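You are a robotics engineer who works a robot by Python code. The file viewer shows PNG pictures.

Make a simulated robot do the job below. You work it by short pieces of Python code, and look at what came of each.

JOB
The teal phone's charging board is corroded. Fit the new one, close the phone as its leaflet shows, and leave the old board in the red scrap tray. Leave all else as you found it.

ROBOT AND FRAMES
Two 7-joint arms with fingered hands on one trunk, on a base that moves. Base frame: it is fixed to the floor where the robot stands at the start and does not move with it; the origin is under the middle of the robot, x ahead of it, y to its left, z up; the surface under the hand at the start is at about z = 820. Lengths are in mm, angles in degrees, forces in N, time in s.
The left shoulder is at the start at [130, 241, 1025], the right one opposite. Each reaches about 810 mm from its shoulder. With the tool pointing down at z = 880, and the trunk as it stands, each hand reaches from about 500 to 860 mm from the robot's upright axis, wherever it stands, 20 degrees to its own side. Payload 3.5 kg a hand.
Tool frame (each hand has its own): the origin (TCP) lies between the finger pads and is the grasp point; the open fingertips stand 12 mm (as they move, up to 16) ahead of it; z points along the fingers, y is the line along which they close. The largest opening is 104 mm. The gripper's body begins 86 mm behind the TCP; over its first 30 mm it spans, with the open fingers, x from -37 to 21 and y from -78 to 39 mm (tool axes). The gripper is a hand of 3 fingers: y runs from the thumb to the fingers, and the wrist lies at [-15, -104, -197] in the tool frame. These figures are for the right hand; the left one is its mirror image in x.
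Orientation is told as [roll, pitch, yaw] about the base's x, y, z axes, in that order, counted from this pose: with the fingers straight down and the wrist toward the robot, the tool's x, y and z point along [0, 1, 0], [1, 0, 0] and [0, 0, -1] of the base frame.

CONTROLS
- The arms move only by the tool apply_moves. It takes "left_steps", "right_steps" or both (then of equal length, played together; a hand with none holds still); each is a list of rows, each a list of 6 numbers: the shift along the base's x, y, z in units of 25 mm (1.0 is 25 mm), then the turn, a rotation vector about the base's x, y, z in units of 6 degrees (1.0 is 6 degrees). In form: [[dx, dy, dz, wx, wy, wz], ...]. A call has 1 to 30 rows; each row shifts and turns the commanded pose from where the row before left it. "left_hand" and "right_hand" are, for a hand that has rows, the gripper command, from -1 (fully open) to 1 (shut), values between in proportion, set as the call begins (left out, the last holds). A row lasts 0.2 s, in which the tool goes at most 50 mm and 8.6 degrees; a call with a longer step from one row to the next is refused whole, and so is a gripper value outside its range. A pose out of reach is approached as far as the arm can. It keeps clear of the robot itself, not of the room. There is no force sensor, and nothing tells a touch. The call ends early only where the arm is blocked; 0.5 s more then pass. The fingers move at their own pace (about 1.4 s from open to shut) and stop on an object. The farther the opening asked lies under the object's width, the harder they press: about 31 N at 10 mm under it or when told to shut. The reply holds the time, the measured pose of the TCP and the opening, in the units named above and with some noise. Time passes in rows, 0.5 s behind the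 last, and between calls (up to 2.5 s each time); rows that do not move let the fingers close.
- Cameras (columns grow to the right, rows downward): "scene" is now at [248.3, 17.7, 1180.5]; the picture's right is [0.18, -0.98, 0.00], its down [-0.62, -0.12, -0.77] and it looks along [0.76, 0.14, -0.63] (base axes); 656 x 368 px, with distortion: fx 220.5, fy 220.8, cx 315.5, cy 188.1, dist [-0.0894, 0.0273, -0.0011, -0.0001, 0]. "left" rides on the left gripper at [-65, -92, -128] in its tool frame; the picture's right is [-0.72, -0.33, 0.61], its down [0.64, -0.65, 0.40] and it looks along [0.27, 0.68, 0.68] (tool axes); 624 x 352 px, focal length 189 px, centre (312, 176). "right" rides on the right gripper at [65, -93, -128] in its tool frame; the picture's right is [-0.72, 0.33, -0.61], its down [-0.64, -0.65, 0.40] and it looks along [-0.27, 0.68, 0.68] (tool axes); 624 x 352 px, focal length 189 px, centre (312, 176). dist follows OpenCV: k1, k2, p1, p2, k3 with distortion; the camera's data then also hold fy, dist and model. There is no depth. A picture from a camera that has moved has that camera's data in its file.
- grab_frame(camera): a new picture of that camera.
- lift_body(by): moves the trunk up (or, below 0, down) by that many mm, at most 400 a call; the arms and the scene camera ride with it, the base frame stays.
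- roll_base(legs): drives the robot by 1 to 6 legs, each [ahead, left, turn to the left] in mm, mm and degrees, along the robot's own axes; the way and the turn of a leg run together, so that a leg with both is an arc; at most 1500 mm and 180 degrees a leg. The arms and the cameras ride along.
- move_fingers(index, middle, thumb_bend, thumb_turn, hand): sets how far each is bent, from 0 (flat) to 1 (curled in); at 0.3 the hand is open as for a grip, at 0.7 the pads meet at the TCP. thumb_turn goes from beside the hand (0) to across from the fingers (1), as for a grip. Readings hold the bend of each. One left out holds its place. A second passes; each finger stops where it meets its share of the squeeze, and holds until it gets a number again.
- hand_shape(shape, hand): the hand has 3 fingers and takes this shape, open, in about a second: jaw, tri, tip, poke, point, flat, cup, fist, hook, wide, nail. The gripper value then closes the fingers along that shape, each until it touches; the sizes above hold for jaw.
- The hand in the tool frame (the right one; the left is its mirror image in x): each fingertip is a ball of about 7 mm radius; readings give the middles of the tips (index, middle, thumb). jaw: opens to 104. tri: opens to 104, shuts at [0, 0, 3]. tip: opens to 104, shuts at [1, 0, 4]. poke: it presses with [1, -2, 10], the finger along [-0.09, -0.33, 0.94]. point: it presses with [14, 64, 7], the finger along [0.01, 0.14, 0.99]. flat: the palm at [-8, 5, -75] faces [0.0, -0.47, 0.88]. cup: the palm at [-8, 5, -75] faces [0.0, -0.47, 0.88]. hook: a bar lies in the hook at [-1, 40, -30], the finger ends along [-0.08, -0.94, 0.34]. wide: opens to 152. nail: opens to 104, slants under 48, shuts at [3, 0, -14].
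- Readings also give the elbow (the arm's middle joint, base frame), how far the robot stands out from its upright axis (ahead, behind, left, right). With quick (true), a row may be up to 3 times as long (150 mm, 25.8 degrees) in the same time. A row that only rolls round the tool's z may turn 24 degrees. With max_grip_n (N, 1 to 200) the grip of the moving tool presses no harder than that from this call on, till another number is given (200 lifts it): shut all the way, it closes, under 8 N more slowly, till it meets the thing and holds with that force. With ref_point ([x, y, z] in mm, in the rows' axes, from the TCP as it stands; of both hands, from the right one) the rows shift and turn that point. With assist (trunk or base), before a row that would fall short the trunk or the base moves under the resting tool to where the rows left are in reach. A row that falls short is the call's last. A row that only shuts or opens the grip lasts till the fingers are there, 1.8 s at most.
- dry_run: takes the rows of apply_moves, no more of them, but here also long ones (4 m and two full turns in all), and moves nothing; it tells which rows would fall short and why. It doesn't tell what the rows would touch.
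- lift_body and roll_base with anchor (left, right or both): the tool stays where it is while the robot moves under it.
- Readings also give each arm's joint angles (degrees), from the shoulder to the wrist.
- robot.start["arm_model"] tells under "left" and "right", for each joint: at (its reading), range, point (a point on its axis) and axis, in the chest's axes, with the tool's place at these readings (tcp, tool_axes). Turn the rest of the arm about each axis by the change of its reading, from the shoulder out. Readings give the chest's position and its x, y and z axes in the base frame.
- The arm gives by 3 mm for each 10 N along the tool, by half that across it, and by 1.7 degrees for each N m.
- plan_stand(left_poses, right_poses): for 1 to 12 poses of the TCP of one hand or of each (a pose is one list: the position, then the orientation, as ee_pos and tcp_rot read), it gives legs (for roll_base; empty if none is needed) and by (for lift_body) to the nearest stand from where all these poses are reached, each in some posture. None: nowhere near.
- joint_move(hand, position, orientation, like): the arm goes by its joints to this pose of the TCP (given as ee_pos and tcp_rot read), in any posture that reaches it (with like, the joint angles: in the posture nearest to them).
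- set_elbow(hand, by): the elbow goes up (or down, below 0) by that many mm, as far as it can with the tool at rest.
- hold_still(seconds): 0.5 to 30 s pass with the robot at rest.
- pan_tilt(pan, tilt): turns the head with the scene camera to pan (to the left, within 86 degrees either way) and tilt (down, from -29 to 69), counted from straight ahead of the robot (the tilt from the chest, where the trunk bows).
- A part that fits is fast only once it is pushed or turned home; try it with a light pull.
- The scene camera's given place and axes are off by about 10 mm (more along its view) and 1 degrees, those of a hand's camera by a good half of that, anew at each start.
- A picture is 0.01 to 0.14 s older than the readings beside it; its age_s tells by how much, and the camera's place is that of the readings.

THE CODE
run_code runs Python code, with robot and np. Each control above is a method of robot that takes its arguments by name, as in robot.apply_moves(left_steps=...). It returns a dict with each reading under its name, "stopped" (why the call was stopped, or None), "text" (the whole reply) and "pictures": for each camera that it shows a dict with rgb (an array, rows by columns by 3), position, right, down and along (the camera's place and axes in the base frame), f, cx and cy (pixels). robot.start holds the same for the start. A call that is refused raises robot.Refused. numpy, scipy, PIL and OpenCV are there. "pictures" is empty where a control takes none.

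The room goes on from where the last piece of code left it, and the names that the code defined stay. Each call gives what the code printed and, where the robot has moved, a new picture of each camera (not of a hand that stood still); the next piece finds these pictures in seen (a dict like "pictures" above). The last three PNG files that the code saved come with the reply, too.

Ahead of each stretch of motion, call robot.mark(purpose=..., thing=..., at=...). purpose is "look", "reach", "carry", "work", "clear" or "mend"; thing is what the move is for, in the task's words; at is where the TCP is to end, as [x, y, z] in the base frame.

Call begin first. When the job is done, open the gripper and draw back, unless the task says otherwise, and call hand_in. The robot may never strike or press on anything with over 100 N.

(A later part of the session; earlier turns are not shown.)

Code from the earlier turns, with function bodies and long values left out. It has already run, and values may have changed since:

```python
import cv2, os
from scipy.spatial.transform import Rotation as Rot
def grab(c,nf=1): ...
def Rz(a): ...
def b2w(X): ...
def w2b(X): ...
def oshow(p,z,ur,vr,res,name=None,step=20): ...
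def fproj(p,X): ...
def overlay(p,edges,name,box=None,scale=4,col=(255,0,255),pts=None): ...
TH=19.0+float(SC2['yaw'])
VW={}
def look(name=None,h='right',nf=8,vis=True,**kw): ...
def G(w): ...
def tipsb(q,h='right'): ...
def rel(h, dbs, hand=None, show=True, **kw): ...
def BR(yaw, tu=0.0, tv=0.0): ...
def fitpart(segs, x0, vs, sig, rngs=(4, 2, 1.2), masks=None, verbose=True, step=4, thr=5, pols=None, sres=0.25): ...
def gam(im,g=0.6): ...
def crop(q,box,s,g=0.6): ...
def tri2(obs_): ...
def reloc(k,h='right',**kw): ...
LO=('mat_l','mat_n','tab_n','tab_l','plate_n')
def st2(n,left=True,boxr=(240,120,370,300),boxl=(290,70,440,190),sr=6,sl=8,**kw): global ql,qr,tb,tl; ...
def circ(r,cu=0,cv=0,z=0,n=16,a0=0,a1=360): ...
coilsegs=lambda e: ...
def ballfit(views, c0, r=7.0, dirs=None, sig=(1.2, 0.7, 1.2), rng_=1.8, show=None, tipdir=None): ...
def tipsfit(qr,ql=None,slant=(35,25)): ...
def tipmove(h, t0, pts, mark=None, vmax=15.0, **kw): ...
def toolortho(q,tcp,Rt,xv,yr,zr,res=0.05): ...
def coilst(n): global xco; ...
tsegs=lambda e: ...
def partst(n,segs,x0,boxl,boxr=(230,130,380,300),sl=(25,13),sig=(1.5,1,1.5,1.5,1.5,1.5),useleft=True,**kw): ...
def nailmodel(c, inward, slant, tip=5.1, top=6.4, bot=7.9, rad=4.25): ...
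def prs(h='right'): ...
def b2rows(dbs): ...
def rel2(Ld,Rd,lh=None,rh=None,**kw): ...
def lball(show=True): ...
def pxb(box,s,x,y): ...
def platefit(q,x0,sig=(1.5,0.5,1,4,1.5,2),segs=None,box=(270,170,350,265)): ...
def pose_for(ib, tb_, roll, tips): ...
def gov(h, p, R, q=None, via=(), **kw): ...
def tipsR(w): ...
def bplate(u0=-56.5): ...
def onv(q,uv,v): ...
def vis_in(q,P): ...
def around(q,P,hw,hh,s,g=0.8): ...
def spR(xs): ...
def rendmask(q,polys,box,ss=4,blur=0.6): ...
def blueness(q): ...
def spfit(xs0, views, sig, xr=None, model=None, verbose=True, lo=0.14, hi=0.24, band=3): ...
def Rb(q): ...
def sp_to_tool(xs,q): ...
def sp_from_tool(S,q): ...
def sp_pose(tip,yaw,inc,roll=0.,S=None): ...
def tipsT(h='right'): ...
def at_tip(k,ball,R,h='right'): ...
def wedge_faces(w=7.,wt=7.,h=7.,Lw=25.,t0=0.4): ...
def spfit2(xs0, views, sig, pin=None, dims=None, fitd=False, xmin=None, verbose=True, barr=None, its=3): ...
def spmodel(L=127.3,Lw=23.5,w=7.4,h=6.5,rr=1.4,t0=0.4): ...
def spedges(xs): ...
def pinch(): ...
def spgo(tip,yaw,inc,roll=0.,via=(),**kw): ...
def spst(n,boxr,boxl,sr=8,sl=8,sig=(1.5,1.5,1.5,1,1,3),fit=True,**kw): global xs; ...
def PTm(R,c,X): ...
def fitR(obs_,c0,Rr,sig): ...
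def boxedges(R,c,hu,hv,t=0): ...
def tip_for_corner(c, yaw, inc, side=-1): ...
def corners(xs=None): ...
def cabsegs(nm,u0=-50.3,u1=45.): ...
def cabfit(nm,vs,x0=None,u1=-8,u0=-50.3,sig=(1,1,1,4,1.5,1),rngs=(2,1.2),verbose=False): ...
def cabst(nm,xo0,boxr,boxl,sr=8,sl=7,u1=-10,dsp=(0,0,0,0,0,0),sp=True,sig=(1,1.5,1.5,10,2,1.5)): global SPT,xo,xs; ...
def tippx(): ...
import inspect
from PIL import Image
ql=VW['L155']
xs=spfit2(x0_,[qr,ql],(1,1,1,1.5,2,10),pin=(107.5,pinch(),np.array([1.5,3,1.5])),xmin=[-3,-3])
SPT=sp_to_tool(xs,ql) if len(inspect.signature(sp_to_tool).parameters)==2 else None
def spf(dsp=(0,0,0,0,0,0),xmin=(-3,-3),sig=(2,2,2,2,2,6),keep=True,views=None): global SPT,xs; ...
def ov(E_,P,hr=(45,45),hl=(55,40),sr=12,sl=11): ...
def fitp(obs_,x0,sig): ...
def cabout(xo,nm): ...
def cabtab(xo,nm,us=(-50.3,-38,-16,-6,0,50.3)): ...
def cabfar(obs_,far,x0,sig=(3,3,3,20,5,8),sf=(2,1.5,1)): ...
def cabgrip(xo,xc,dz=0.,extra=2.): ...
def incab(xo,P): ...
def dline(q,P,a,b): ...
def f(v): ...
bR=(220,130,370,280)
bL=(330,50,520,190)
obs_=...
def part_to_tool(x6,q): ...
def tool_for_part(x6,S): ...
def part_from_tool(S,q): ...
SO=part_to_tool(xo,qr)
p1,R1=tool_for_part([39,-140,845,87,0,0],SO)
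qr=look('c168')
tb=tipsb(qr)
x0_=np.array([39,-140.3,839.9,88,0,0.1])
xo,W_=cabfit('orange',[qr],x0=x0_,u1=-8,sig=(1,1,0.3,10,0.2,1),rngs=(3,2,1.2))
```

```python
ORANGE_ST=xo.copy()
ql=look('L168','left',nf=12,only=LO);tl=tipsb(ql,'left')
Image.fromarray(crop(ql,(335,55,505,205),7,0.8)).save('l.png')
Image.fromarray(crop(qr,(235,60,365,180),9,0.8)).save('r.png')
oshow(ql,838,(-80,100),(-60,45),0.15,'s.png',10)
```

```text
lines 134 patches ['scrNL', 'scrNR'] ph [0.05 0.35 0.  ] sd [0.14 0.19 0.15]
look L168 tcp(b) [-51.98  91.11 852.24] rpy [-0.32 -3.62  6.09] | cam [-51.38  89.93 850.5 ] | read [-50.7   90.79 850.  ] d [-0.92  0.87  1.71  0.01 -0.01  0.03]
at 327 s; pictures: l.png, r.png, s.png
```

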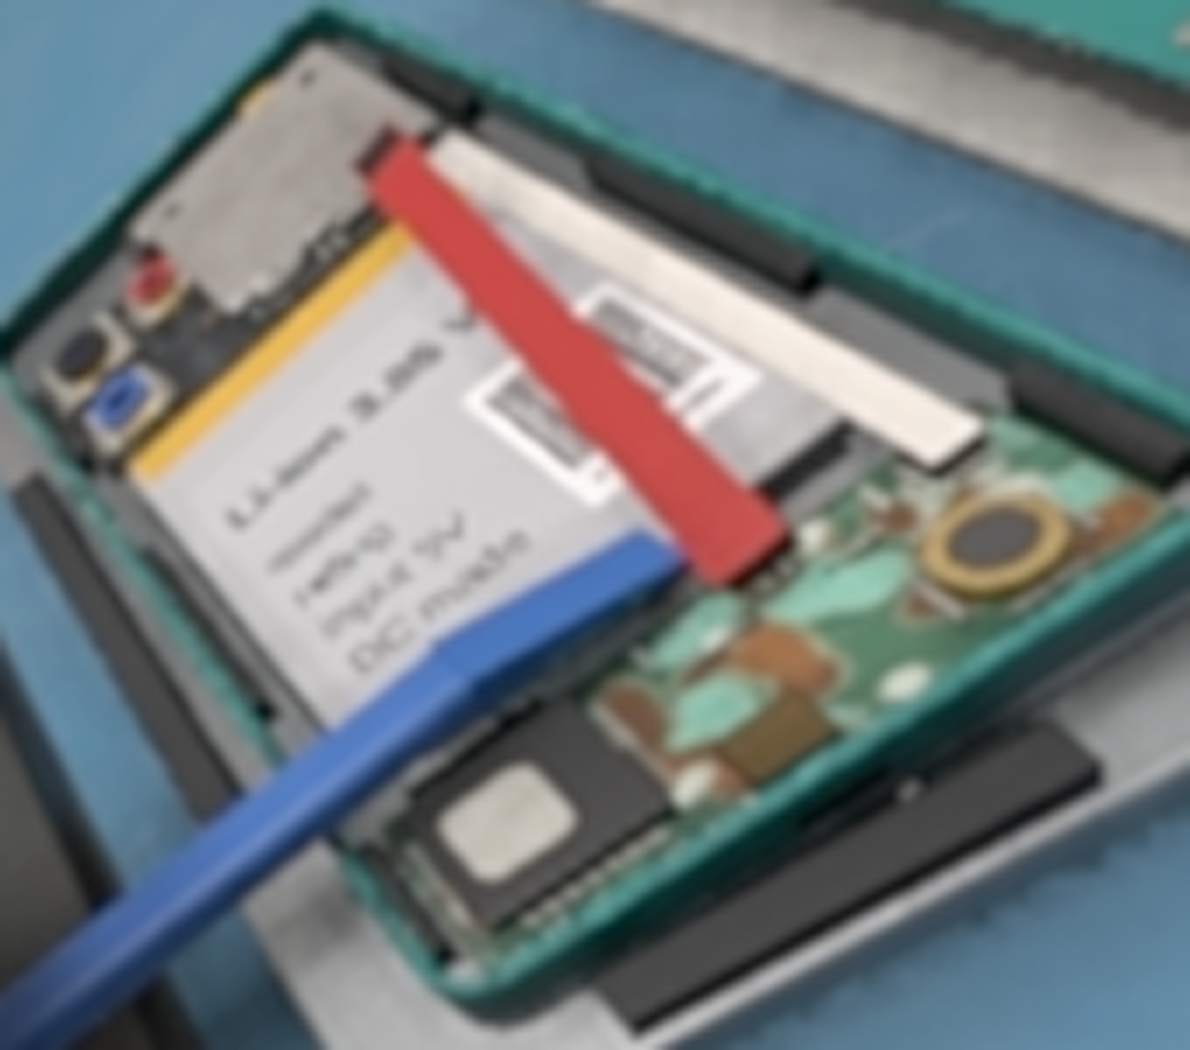

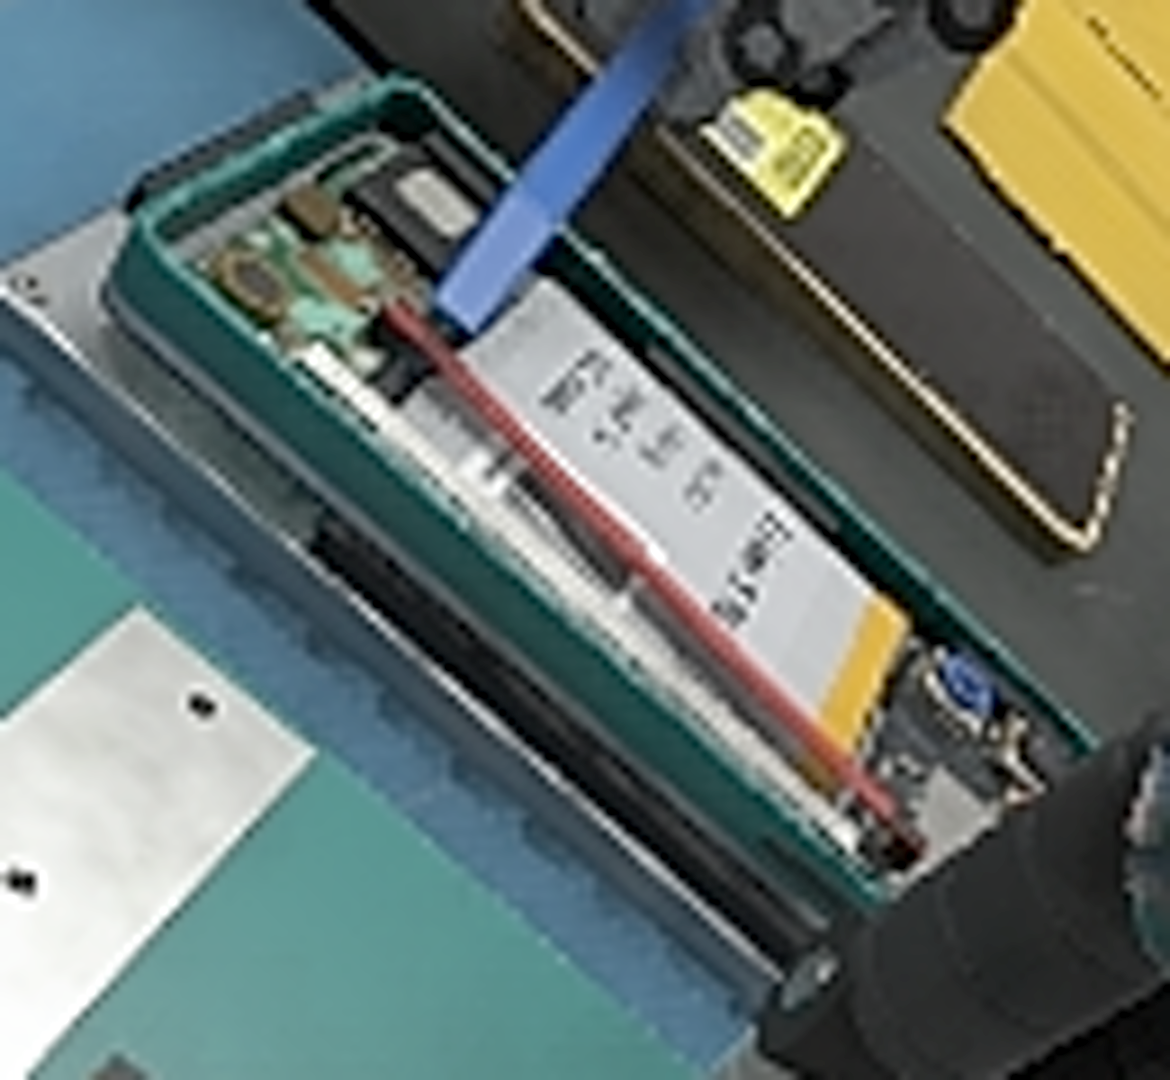

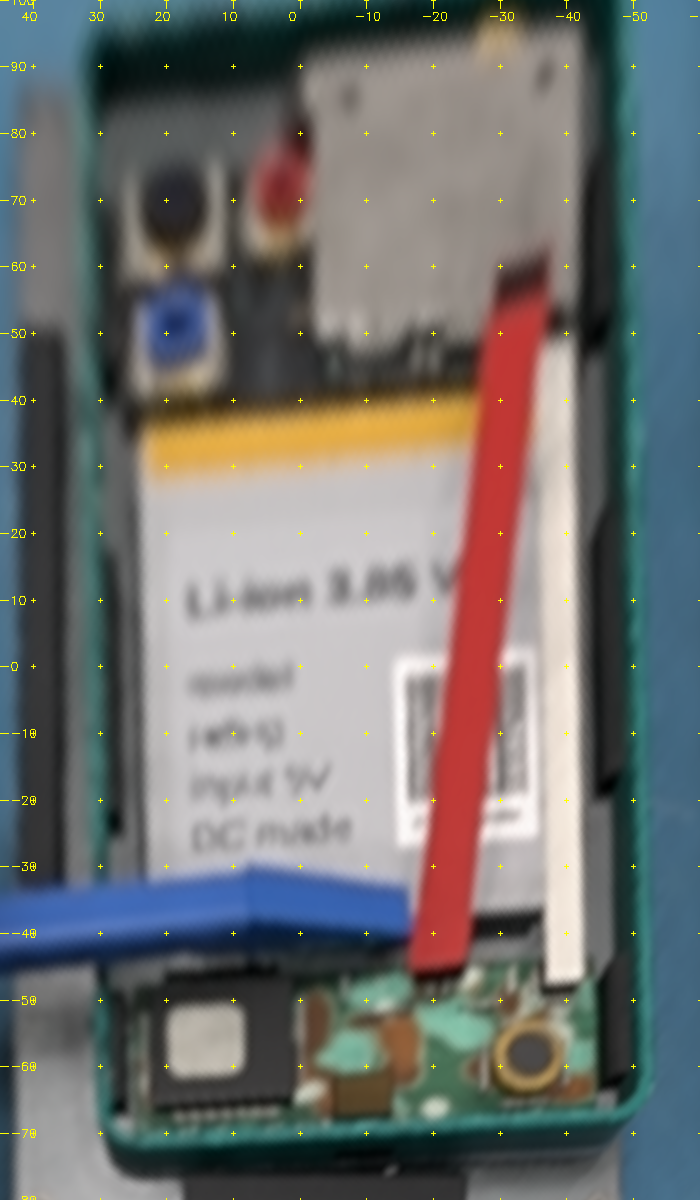

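```python
import types
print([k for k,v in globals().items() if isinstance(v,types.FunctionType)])
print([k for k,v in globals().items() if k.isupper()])
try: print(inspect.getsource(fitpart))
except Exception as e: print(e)
Image.fromarray(crop(VW['c166'],(200,130,380,350),5,0.7)).save('r.png')
Image.fromarray(crop(VW['c165'],(200,130,390,350),5,0.7)).save('l.png')
p=grab('scene',6);Image.fromarray(crop(p,(325,190,400,280),12,0.7)).save('s.png')
```

```text
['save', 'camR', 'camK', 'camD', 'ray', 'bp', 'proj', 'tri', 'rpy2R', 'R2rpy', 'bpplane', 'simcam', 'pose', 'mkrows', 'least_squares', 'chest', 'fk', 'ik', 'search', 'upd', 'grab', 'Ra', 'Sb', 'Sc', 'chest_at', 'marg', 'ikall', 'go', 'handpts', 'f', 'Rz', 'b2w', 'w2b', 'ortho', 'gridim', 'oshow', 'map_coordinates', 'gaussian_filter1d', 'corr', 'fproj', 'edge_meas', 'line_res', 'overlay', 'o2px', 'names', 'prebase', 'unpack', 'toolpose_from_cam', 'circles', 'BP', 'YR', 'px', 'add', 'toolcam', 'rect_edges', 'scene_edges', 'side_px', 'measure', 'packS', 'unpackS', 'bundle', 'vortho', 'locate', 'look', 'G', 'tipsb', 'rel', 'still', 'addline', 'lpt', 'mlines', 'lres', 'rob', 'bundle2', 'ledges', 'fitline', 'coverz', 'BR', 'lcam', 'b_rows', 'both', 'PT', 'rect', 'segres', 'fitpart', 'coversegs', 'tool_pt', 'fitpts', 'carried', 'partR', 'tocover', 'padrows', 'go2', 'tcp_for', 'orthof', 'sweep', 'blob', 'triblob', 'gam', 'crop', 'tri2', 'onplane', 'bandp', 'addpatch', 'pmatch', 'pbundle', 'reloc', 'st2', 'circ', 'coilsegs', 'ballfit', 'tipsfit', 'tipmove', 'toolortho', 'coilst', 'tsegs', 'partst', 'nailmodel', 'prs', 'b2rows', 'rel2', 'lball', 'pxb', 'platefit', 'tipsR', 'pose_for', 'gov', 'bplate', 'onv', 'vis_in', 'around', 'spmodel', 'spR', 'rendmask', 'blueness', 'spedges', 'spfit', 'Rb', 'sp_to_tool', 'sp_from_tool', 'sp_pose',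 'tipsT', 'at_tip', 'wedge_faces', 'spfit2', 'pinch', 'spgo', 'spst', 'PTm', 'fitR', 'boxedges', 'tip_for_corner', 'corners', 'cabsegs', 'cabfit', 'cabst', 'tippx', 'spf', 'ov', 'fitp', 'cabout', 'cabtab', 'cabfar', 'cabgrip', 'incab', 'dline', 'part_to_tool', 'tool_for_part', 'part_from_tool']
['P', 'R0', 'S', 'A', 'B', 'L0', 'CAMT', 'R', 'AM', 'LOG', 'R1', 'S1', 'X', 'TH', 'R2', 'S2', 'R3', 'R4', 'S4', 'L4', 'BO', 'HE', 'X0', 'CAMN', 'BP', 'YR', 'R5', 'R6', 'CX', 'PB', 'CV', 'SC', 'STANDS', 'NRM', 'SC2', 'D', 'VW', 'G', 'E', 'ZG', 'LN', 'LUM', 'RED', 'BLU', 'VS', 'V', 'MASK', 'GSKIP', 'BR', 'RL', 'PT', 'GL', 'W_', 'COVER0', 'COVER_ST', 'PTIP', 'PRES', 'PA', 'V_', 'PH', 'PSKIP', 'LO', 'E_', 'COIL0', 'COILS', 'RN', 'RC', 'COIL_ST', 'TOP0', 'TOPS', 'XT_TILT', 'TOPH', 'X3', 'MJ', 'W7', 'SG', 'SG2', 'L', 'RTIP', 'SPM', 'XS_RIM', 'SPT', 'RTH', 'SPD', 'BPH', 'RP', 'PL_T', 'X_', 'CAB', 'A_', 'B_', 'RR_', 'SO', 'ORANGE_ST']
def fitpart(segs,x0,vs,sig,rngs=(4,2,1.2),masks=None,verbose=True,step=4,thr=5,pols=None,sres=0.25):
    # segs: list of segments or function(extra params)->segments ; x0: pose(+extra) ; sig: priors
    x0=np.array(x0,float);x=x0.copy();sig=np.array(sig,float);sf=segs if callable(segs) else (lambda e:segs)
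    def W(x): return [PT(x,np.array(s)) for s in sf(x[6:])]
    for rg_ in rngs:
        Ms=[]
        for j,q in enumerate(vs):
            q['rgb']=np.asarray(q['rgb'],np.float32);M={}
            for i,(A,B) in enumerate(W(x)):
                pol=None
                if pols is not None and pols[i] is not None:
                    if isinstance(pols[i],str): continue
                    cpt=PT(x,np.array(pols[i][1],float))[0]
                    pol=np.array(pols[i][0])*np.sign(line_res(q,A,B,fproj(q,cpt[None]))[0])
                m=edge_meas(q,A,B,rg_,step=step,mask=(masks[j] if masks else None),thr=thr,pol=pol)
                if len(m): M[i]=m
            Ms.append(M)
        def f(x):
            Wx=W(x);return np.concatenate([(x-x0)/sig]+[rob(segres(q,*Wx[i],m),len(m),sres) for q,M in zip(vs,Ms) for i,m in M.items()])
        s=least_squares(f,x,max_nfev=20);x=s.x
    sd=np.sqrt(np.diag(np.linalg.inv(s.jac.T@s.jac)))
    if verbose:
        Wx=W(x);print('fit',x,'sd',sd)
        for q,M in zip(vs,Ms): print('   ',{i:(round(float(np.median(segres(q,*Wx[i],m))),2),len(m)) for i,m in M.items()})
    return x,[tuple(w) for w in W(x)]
at 327 s; pictures: r.png, l.png, s.png
```

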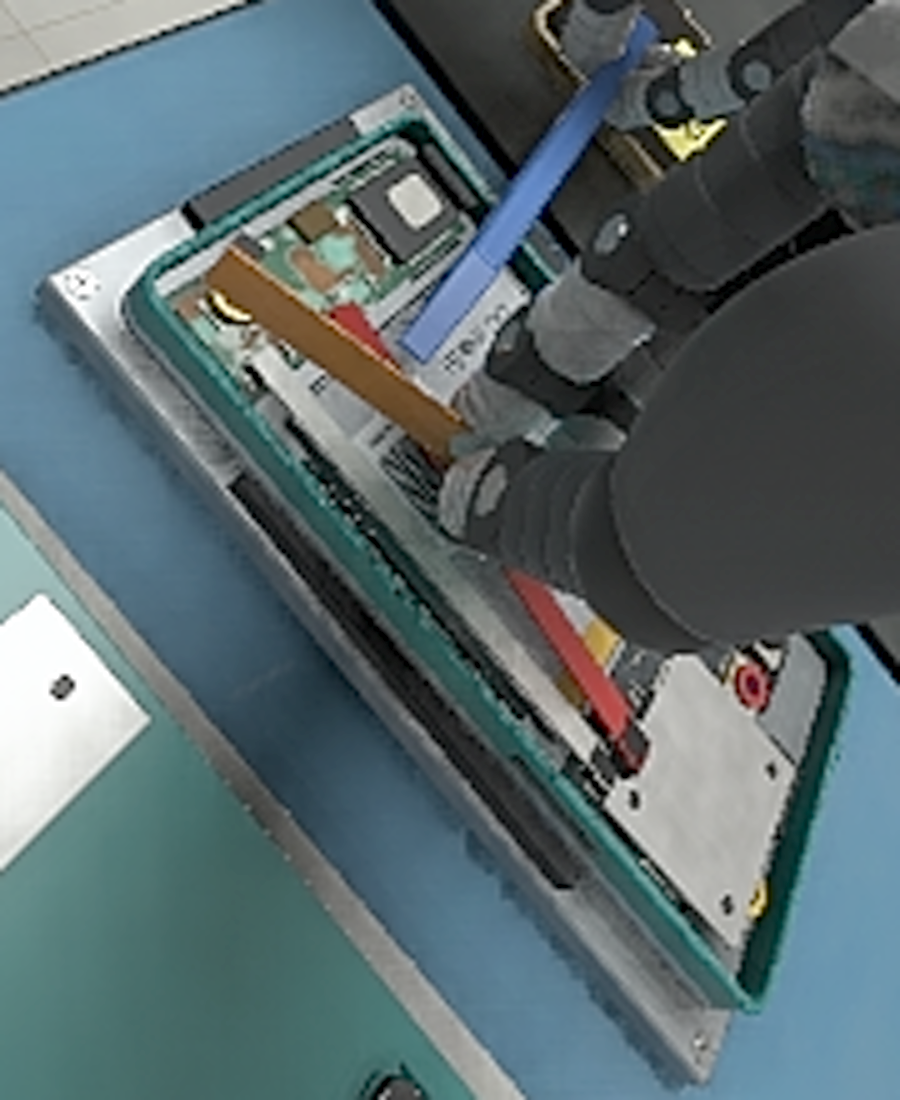

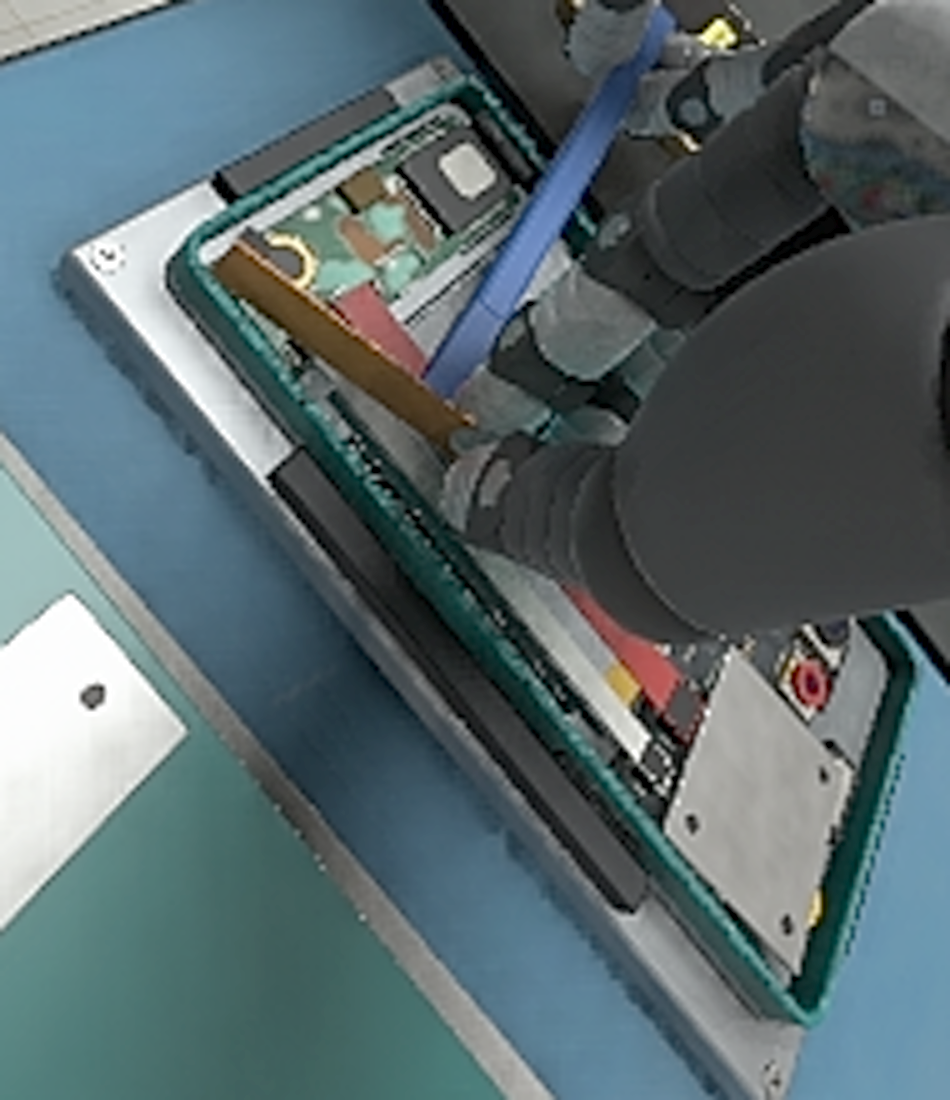

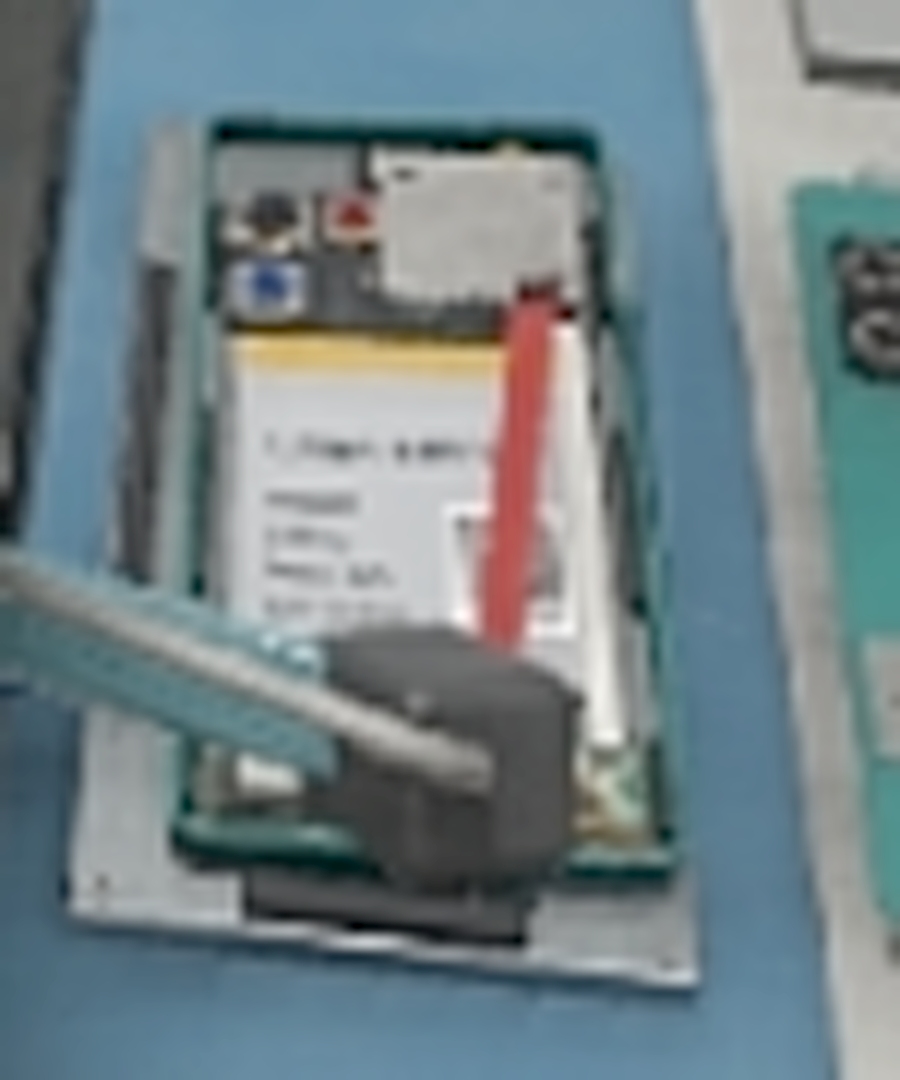

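```python
b1=(235,60,365,180);b2=(335,55,505,205);b3=(200,130,380,350)
q6=VW['c166']
motor=tri2([(qr,pxb(b1,9,257,278)),(ql,pxb(b2,7,995,543))]);spk=tri2([(qr,pxb(b1,9,437,205)),(ql,pxb(b2,7,507,822)),(q6,pxb(b3,5,415,200))]);blue=tri2([(qr,pxb(b1,9,968,683)),(ql,pxb(b2,7,120,400))]);redl=tri2([(q6,pxb(b3,5,751,685)),(ql,pxb(b2,7,152,285))])
print(motor,spk,blue,redl,sep='\n')
q4=VW['c164'];l4=VW['L164'];bR=(230,140,350,260);bL=(350,70,490,180)
print('ref motor',tri2([(q4,pxb(bR,9,216,407)),(l4,pxb(bL,8,783,718))]))
print('ref spk',tri2([(VW['c156'],pxb((200,90,420,300),5,365,408)),(VW['L156'],pxb((340,80,500,200),7,464,690))]))
print('ref red',tri2([(VW['c160'],pxb((230,160,360,290),8,1005,835)),(VW['L156'],pxb((340,80,500,200),7,102,78))]))
```

```text
(array([-60.45, -32.84, 841.18]), [0.23, 0.23])
(array([-56.45,  14.1 , 838.35]), [0.25, 0.13, 0.28])
(array([ 48.65,  18.61, 839.93]), [0.42, 0.42])
(array([ 68.53,   3.4 , 839.92]), [0.34, 0.34])
ref motor (array([-60.94, -28.79, 836.78]), [0.08, 0.08])
ref spk (array([-56.68,  18.6 , 837.55]), [0.14, 0.14])
ref red (array([ 67.44,   4.75, 838.93]), [0.39, 0.39])
at 327 s; pictures: none, as the robot has not moved
```

```python
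robot.mark(purpose='clear',thing='orange cable',at=[float(v) for v in b2w(np.array([44.2,-137.6,861.]))])
rel('right',[(0,0,3),(0,0,5),(0,0,6)],show=False)
q_=dict(tcp=qr['tcp']+[0,0,14.],Rt=qr['Rt'])
gov('right',b2w(np.array([3,-66.,847.5])),BR(90),q=q_,via=[(b2w(np.array([12,-80,860.])),BR(90))],vmax=16,hand=G(3),mark=('mend','phone'))
qr=look('c169');tb=tipsb(qr);print(tb.round(1))
Image.fromarray(crop(qr,(200,100,420,320),5,0.8)).save('r.png')
```

```text
t 329.6 [  3.24 -65.64 844.4 ] [0.1, -0.5, 109.0] w 3.8 [[5.8, 7.6, 4.3], [-10.9, 7.2, 3.3], [0.1, -9.5, 3.0]] [0.69, 0.69, 0.68, 1.0]
   lines 172 patches ['scrNR', 'tph_nr', 'binp'] ph [ 0.03  0.32 -0.01] sd [0.14 0.12 0.14]
look c169 tcp(b) [  2.87 -64.14 844.53] rpy [ 0.18 -0.3  89.74] | cam [  4.05 -64.74 844.59] | read [  3.24 -65.64 844.4 ] d [-1.19  0.14 -0.06  0.01  0.04  0.02]
[[ -2.9 -56.5 840.3]
 [ 13.8 -57.  841.2]
 [  2.7 -73.6 841.5]]
at 330 s; pictures: scene, right, r.png
```

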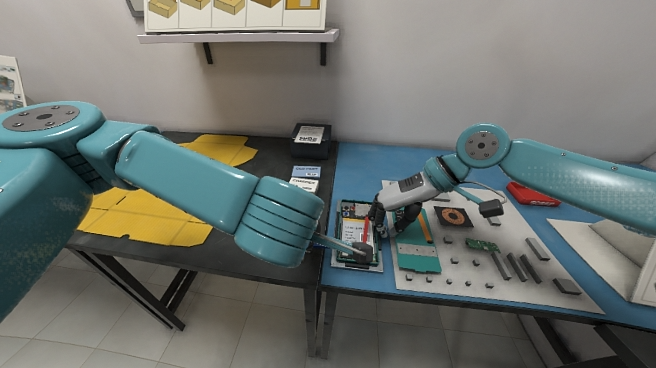

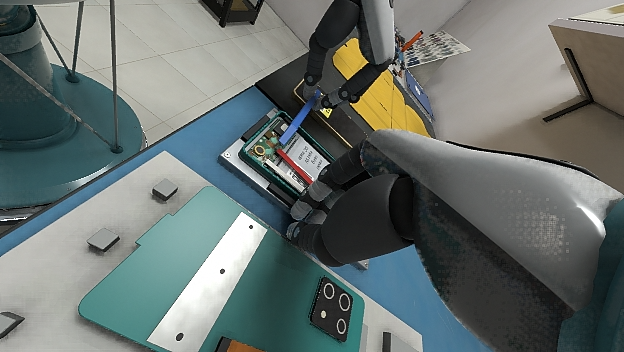

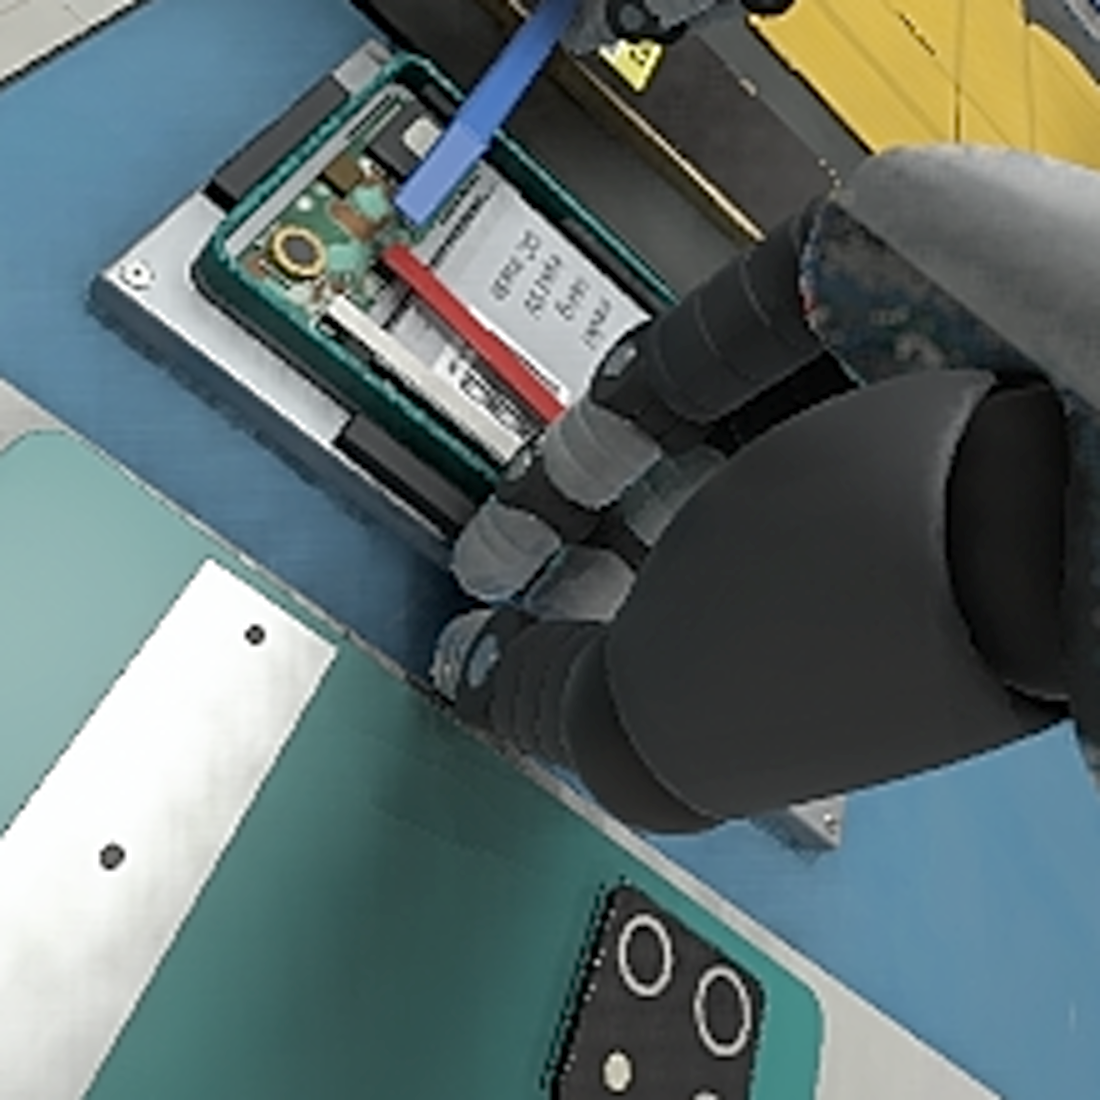

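```python
ql=look('L169','left',nf=12,only=LO);tl=tipsb(ql,'left')
Image.fromarray(crop(qr,(190,310,300,352),11,0.8)).save('r.png')
p=grab('scene',8);Image.fromarray(crop(p,(385,195,450,275),13,0.8)).save('s.png')
Image.fromarray(crop(ql,(335,0,560,205),5,0.8)).save('l.png')
```

```text
lines 121 patches ['scrNL', 'scrNR', 'blue', 'dark', 'bLi', 'bmod', 'binp'] ph [0.32 0.08 0.02] sd [0.14 0.19 0.14]
look L169 tcp(b) [-51.76  91.13 852.  ] rpy [-0.32 -3.57  6.12] | cam [-51.04  89.89 850.25] | read [-50.38  90.79 849.7 ] d [-0.98  0.87  1.76 -0.    0.    0.06]
at 330 s; pictures: r.png, s.png, l.png
```

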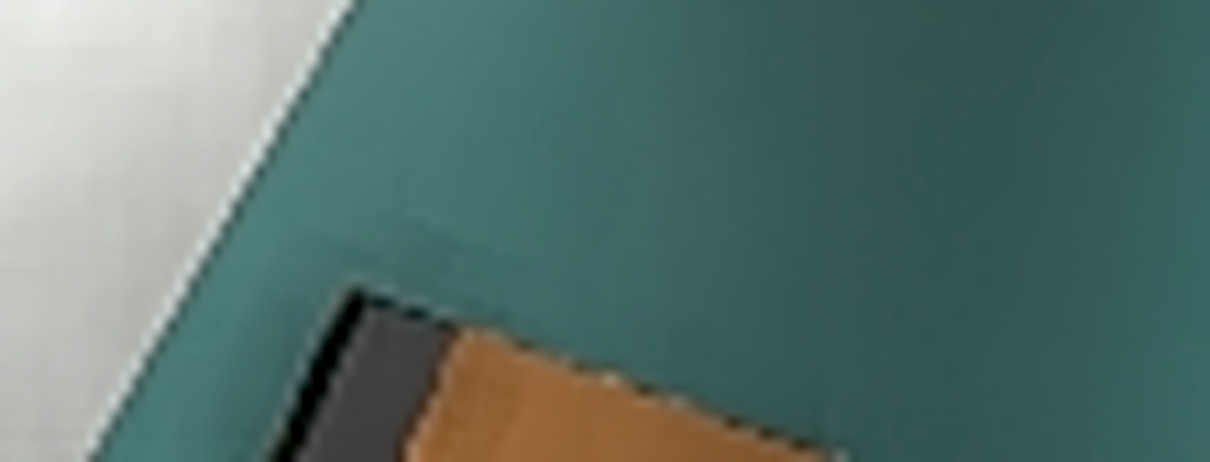

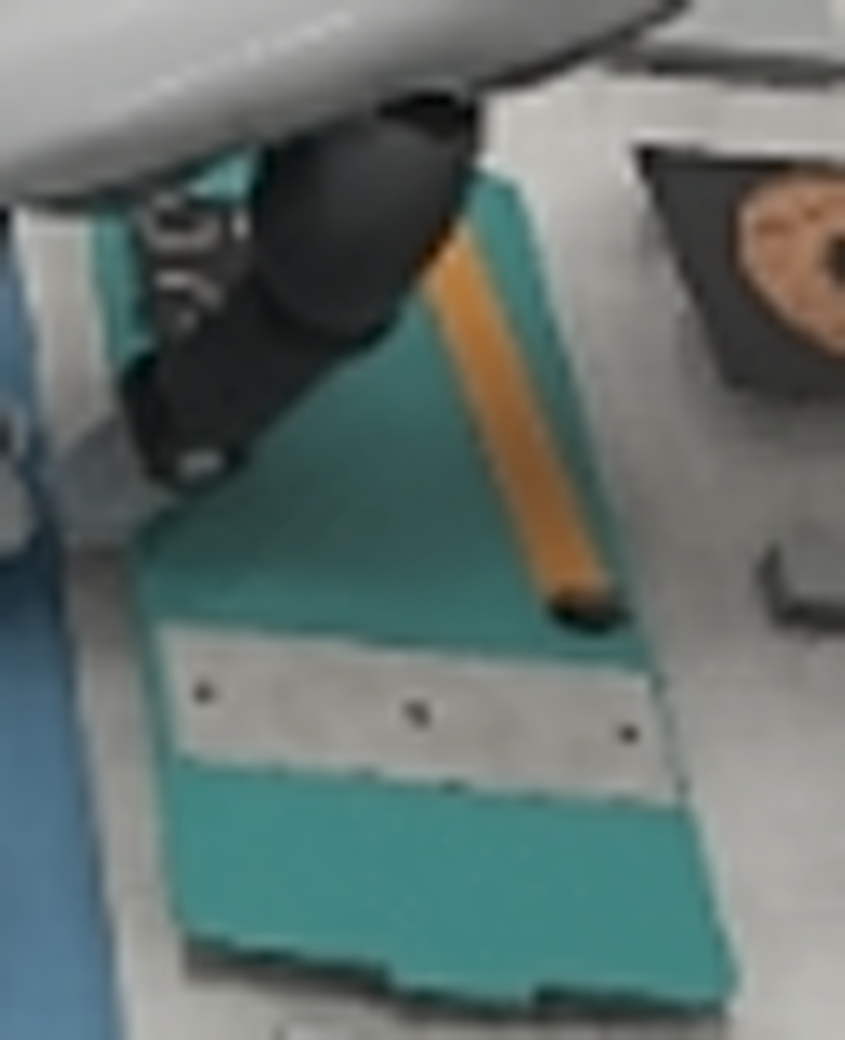

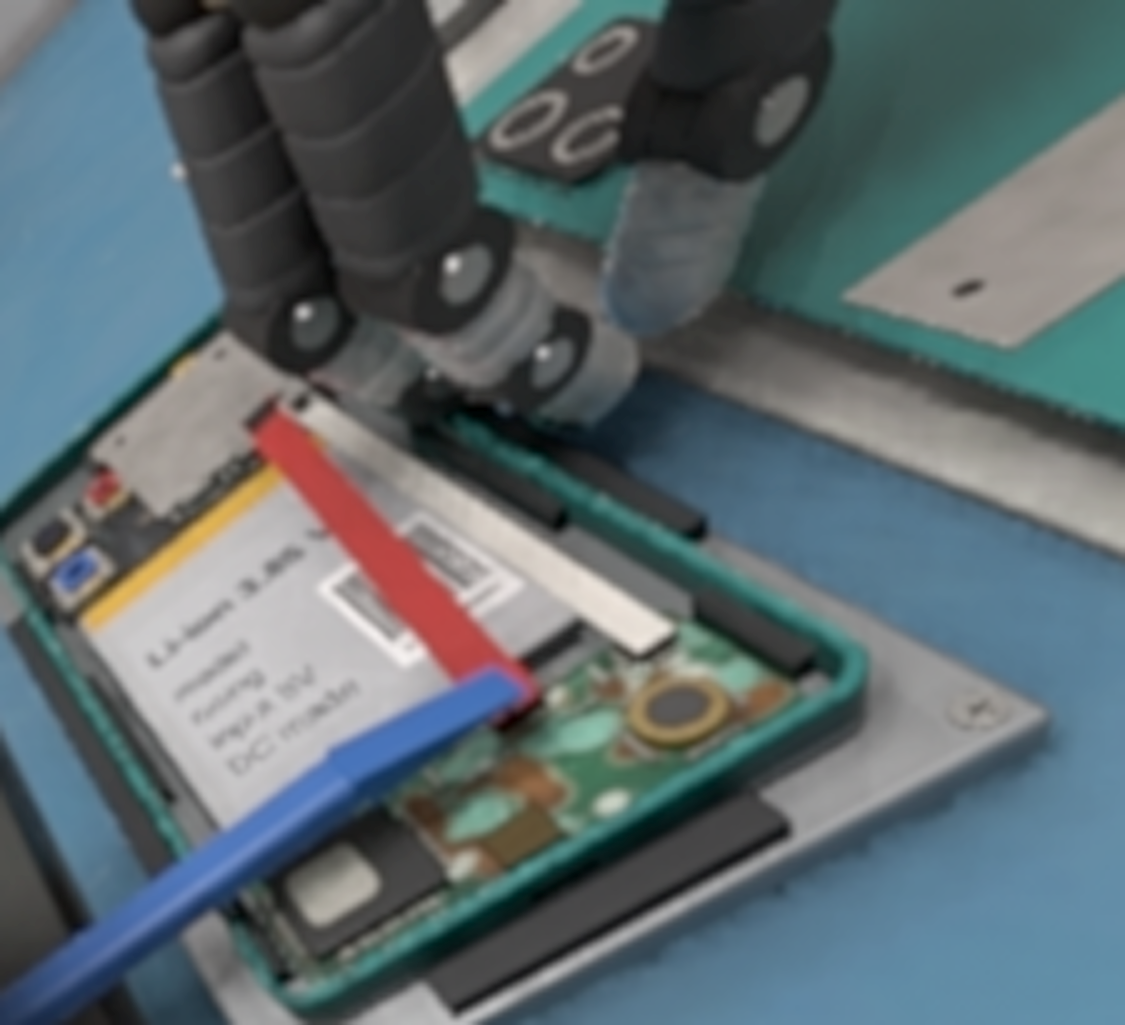

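```python
b1=(200,100,420,320);b2=(335,0,560,205)
obs_=[(qr,pxb(b1,5,398,243),(-50.3,3.9,0)),(qr,pxb(b1,5,383,258),(-50.3,-3.9,0)),(ql,pxb(b2,5,538,693),(-50.3,-3.9,0)),(ql,pxb(b2,5,498,725),(-50.3,3.9,0)),(ql,pxb(b2,5,268,399),(50.3,-3.9,0)),(ql,pxb(b2,5,243,420),(50.3,3.9,0))]
xr=fitp(obs_,[3,-19,840.5,0,-2,-6],(5,5,2,10,2,5))
xr,W_=cabfit('red',[qr,ql],x0=xr,u1=0,sig=(0.5,0.7,0.7,4,0.7,0.7),rngs=(1.5,1));cabtab(xr,'red')
spf(dsp=(0,0,0,0,0,0),sig=(4,2,3,3,2,6))
ov(spedges(xs)+cabout(xr,'red'),(-30,-15,840),hr=(50,45),sr=11,hl=(75,55),sl=8)
```

```text
fit [  1.2  -20.84 839.18 -14.18  -0.31  -6.65] res [-0.2  0.2 -0.4 -0.1  1.  -0.6 -1.4  0.4  0.4 -1.  -0.5  1.1]
red [  0.73 -20.47 840.05 -12.99  -0.5   -6.46] near [-49.25 -14.82 839.62] far [ 50.71 -26.13 840.49]
-50.3 [[-48.8, -11.0, 838.7], [-49.7, -18.6, 840.5]]
-38 [[-36.6, -12.4, 838.8], [-37.5, -20.0, 840.6]]
-16 [[-14.7, -14.9, 839.0], [-15.6, -22.5, 840.8]]
-6 [[-4.8, -16.0, 839.1], [-5.7, -23.6, 840.9]]
0 [[1.2, -16.7, 839.2], [0.3, -24.2, 840.9]]
50.3 [[51.1, -22.4, 839.6], [50.3, -29.9, 841.4]]
pred    [-41.51 -14.   845.05  96.59   0.52   0.4 ]
spudger [-44.93 -13.66 844.44  97.2    1.71  37.6 ] sd [0.08 0.22 0.13 0.18 0.27 0.46] cost 341
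[[-42.18, -13.25, 842.31], [-47.67, -14.07, 846.58]]
r.png (242, 117, 342, 207) 11
l.png (346, 72, 496, 182) 8
at 330 s; pictures: r.png, l.png
```

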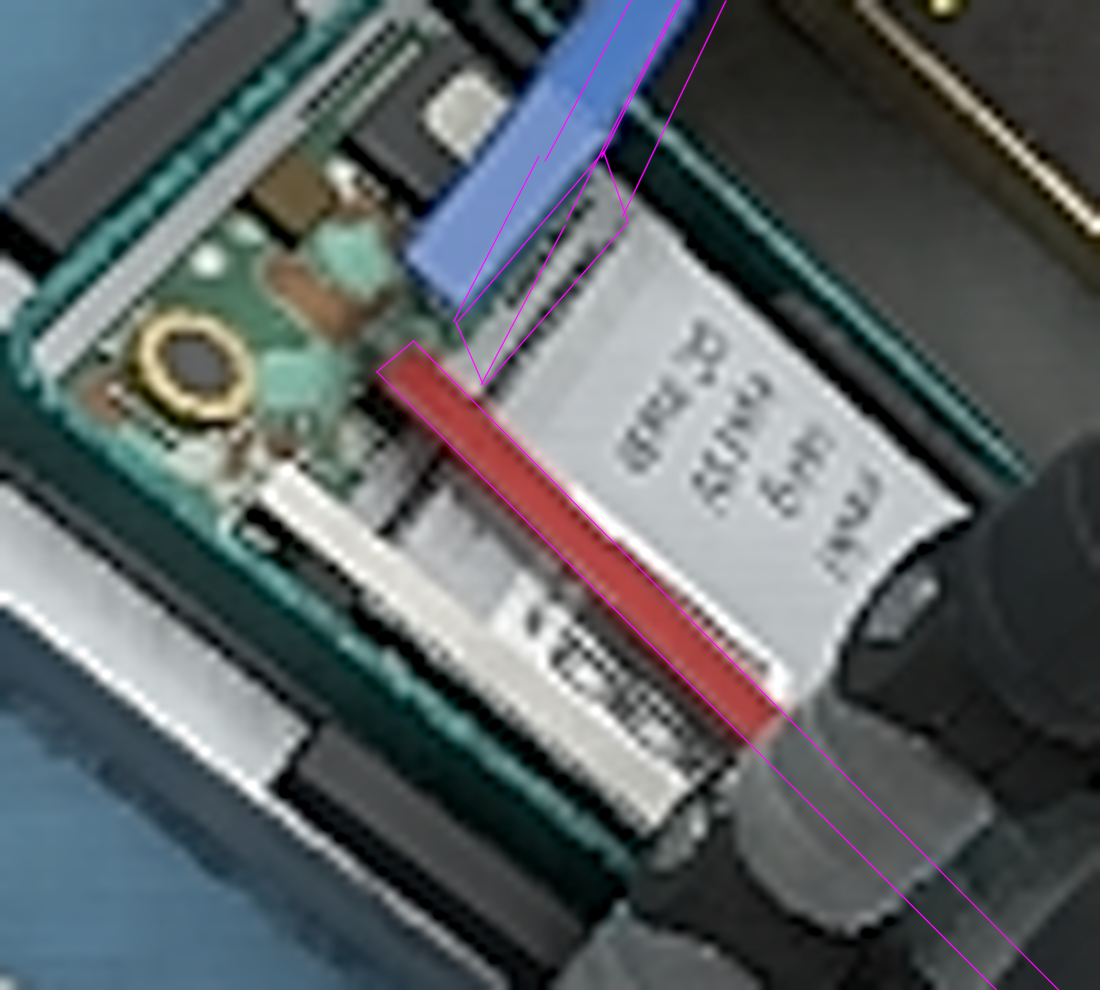

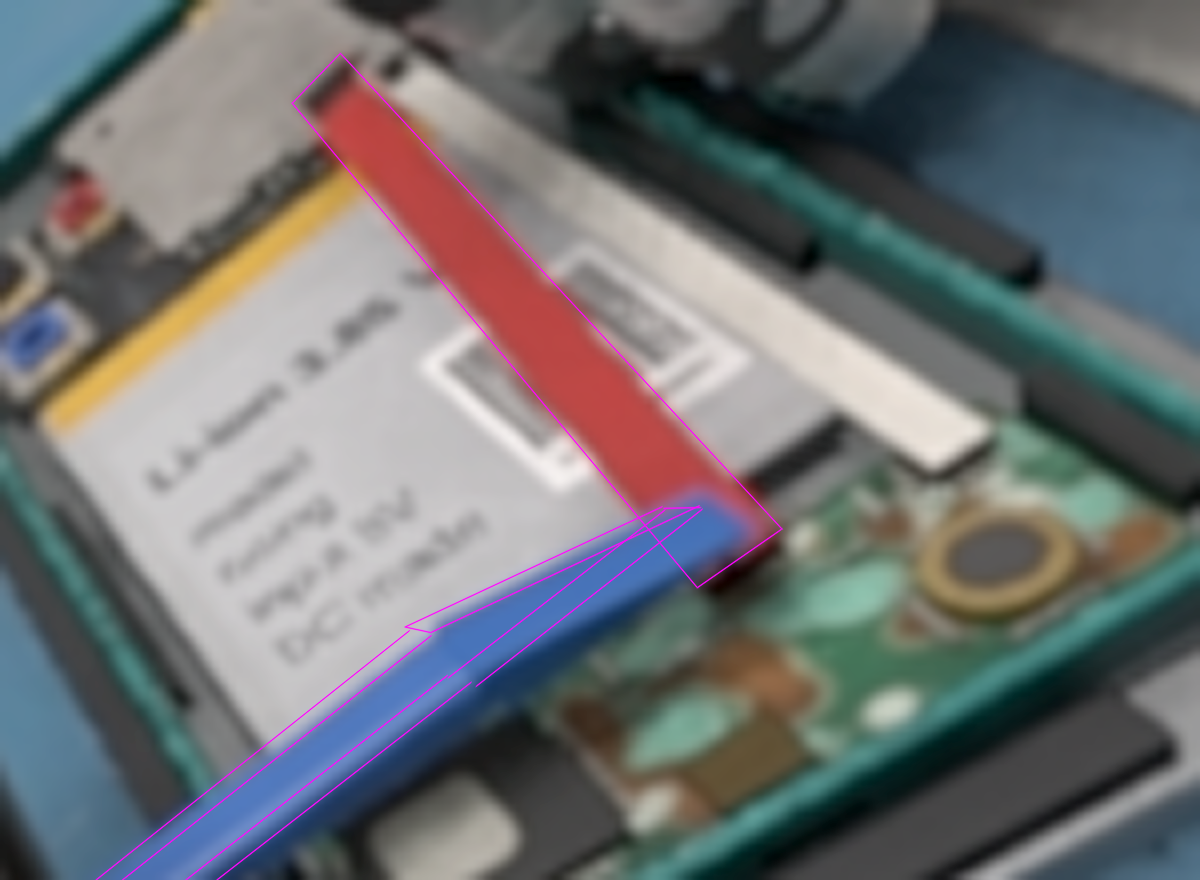

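```python
def bluetip(q,P0,Pm):
    a=np.asarray(q['rgb'],np.float32);bl=(a[...,2]-a[...,0]>38)&(a[...,2]-a[...,1]>(34 if q['h']=='right' else 30))&(a[...,2]>1.3*a[...,1])
    n_,lab=cv2.connectedComponents(bl.astype(np.uint8));u0=fproj(q,b2w(np.array([P0])))[0];um=fproj(q,b2w(np.array([Pm])))[0]
    best=None
    for k in range(1,n_):
        yy,xx=np.nonzero(lab==k)
        if len(yy)<60: continue
        d=np.hypot(xx-um[0],yy-um[1]).min()
        if best is None or d<best[0]: best=(d,xx,yy)
    Pp=np.c_[best[1],best[2]].astype(float);e=um-u0;e/=np.linalg.norm(e);s_=(Pp-u0)@e;k=s_>s_.max()-14
    c=Pp[k].mean(0);e=c-u0;e/=np.linalg.norm(e);s_=(Pp-u0)@e;k=s_>s_.max()-4.5;c=Pp[k].mean(0)
    return c+e*(np.percentile(s_[k],85)-((c-u0)@e))
def spauto(roll=0.,keep=True):
    global xs,SPT
    x0_=sp_from_tool(SPT,ql);Pm=x0_[:3]+spR(x0_)@np.array([35,0,3.]);P0=pinch()
    t0,e=tri2([(q,bluetip(q,P0,Pm)) for q in (qr,ql)]);d=P0-t0
    x1=np.array([*t0,np.degrees(np.arctan2(d[1],d[0])),np.degrees(np.arcsin((d[2]-3.5)/np.linalg.norm(d))),roll]);print('auto',x1.round(1),e,round(np.linalg.norm(d),1),'| pred',x0_.round(1))
    xs=spfit2(x1,[qr,ql],(1.5,1.5,1.5,1.5,2,6),pin=(107.5,P0,np.array([1.5,3,1.5])),xmin=[-3,-3]);print(corners().tolist())
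    if keep: SPT=sp_to_tool(xs,ql)
SPT_N=(np.array([-106.45,-3.45,7.58]),None)
xs=np.array([-42,-14,845.5,96.6,0.5,0]);SPT=sp_to_tool(xs,ql)
spauto();print(SPT[0])
ov(spedges(xs),(-45,-5,845),hr=(40,40),sr=10,hl=(50,40),sl=9)
ims=[oshow(VW[k],833.5,(-76,-34),(-46,38),0.07,None,5) for k in ('c141','c160','c166','L156')]
Image.fromarray(np.vstack(ims)).save('s.png')
```

```text
auto [-51.3 -13.8 848.9  91.6  -2.1   0. ] [0.35, 0.35] 105.6 | pred [-42.  -14.  845.5  96.6   0.5   0. ]
spudger [-51.08 -14.56 848.38  91.82  -1.2    1.84] sd [0.04 0.03 0.04 0.07 0.12 0.4 ] cost 335
[[-47.59, -14.45, 848.26], [-54.58, -14.67, 848.49]]
[-105.14  -10.8     3.54]
r.png (247, 103, 327, 183) 10
l.png (369, 102, 469, 182) 9
at 330 s; pictures: r.png, l.png
```

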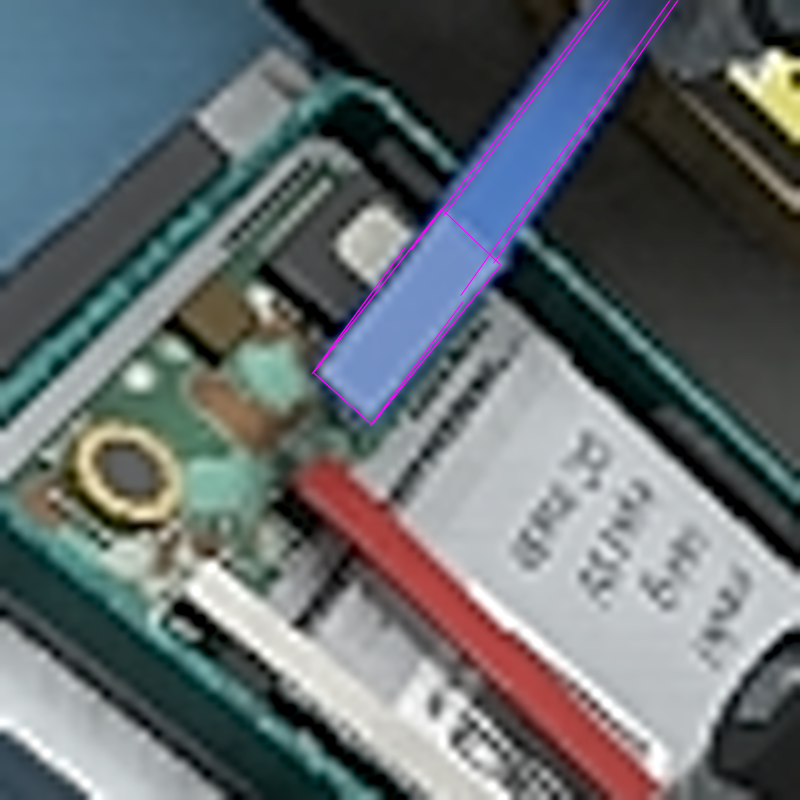

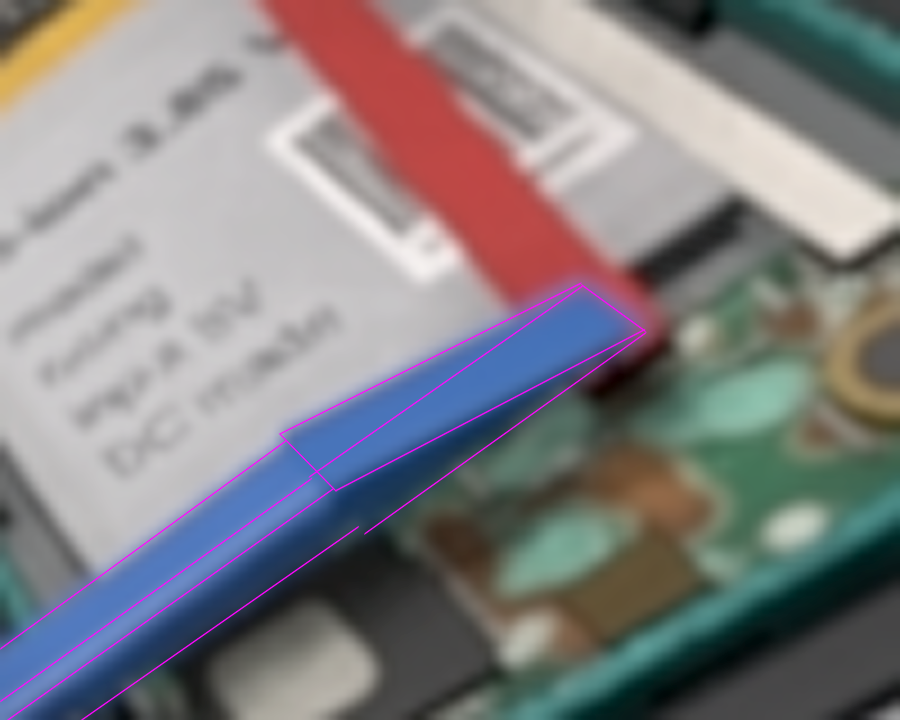

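```python
ims=[oshow(VW[k],833.5,(-76,-34),(-46,38),0.07,None,5) for k in ('c141','c160','c156','L156')]
print([i.shape for i in ims])
Image.fromarray(gam(np.vstack(ims[:2]),0.7)).save('r.png');Image.fromarray(gam(np.vstack(ims[2:]),0.7)).save('l.png')
```

```text
[(600, 1200, 3), (600, 1200, 3), (600, 1200, 3), (600, 1200, 3)]
at 330 s; pictures: r.png, l.png
```

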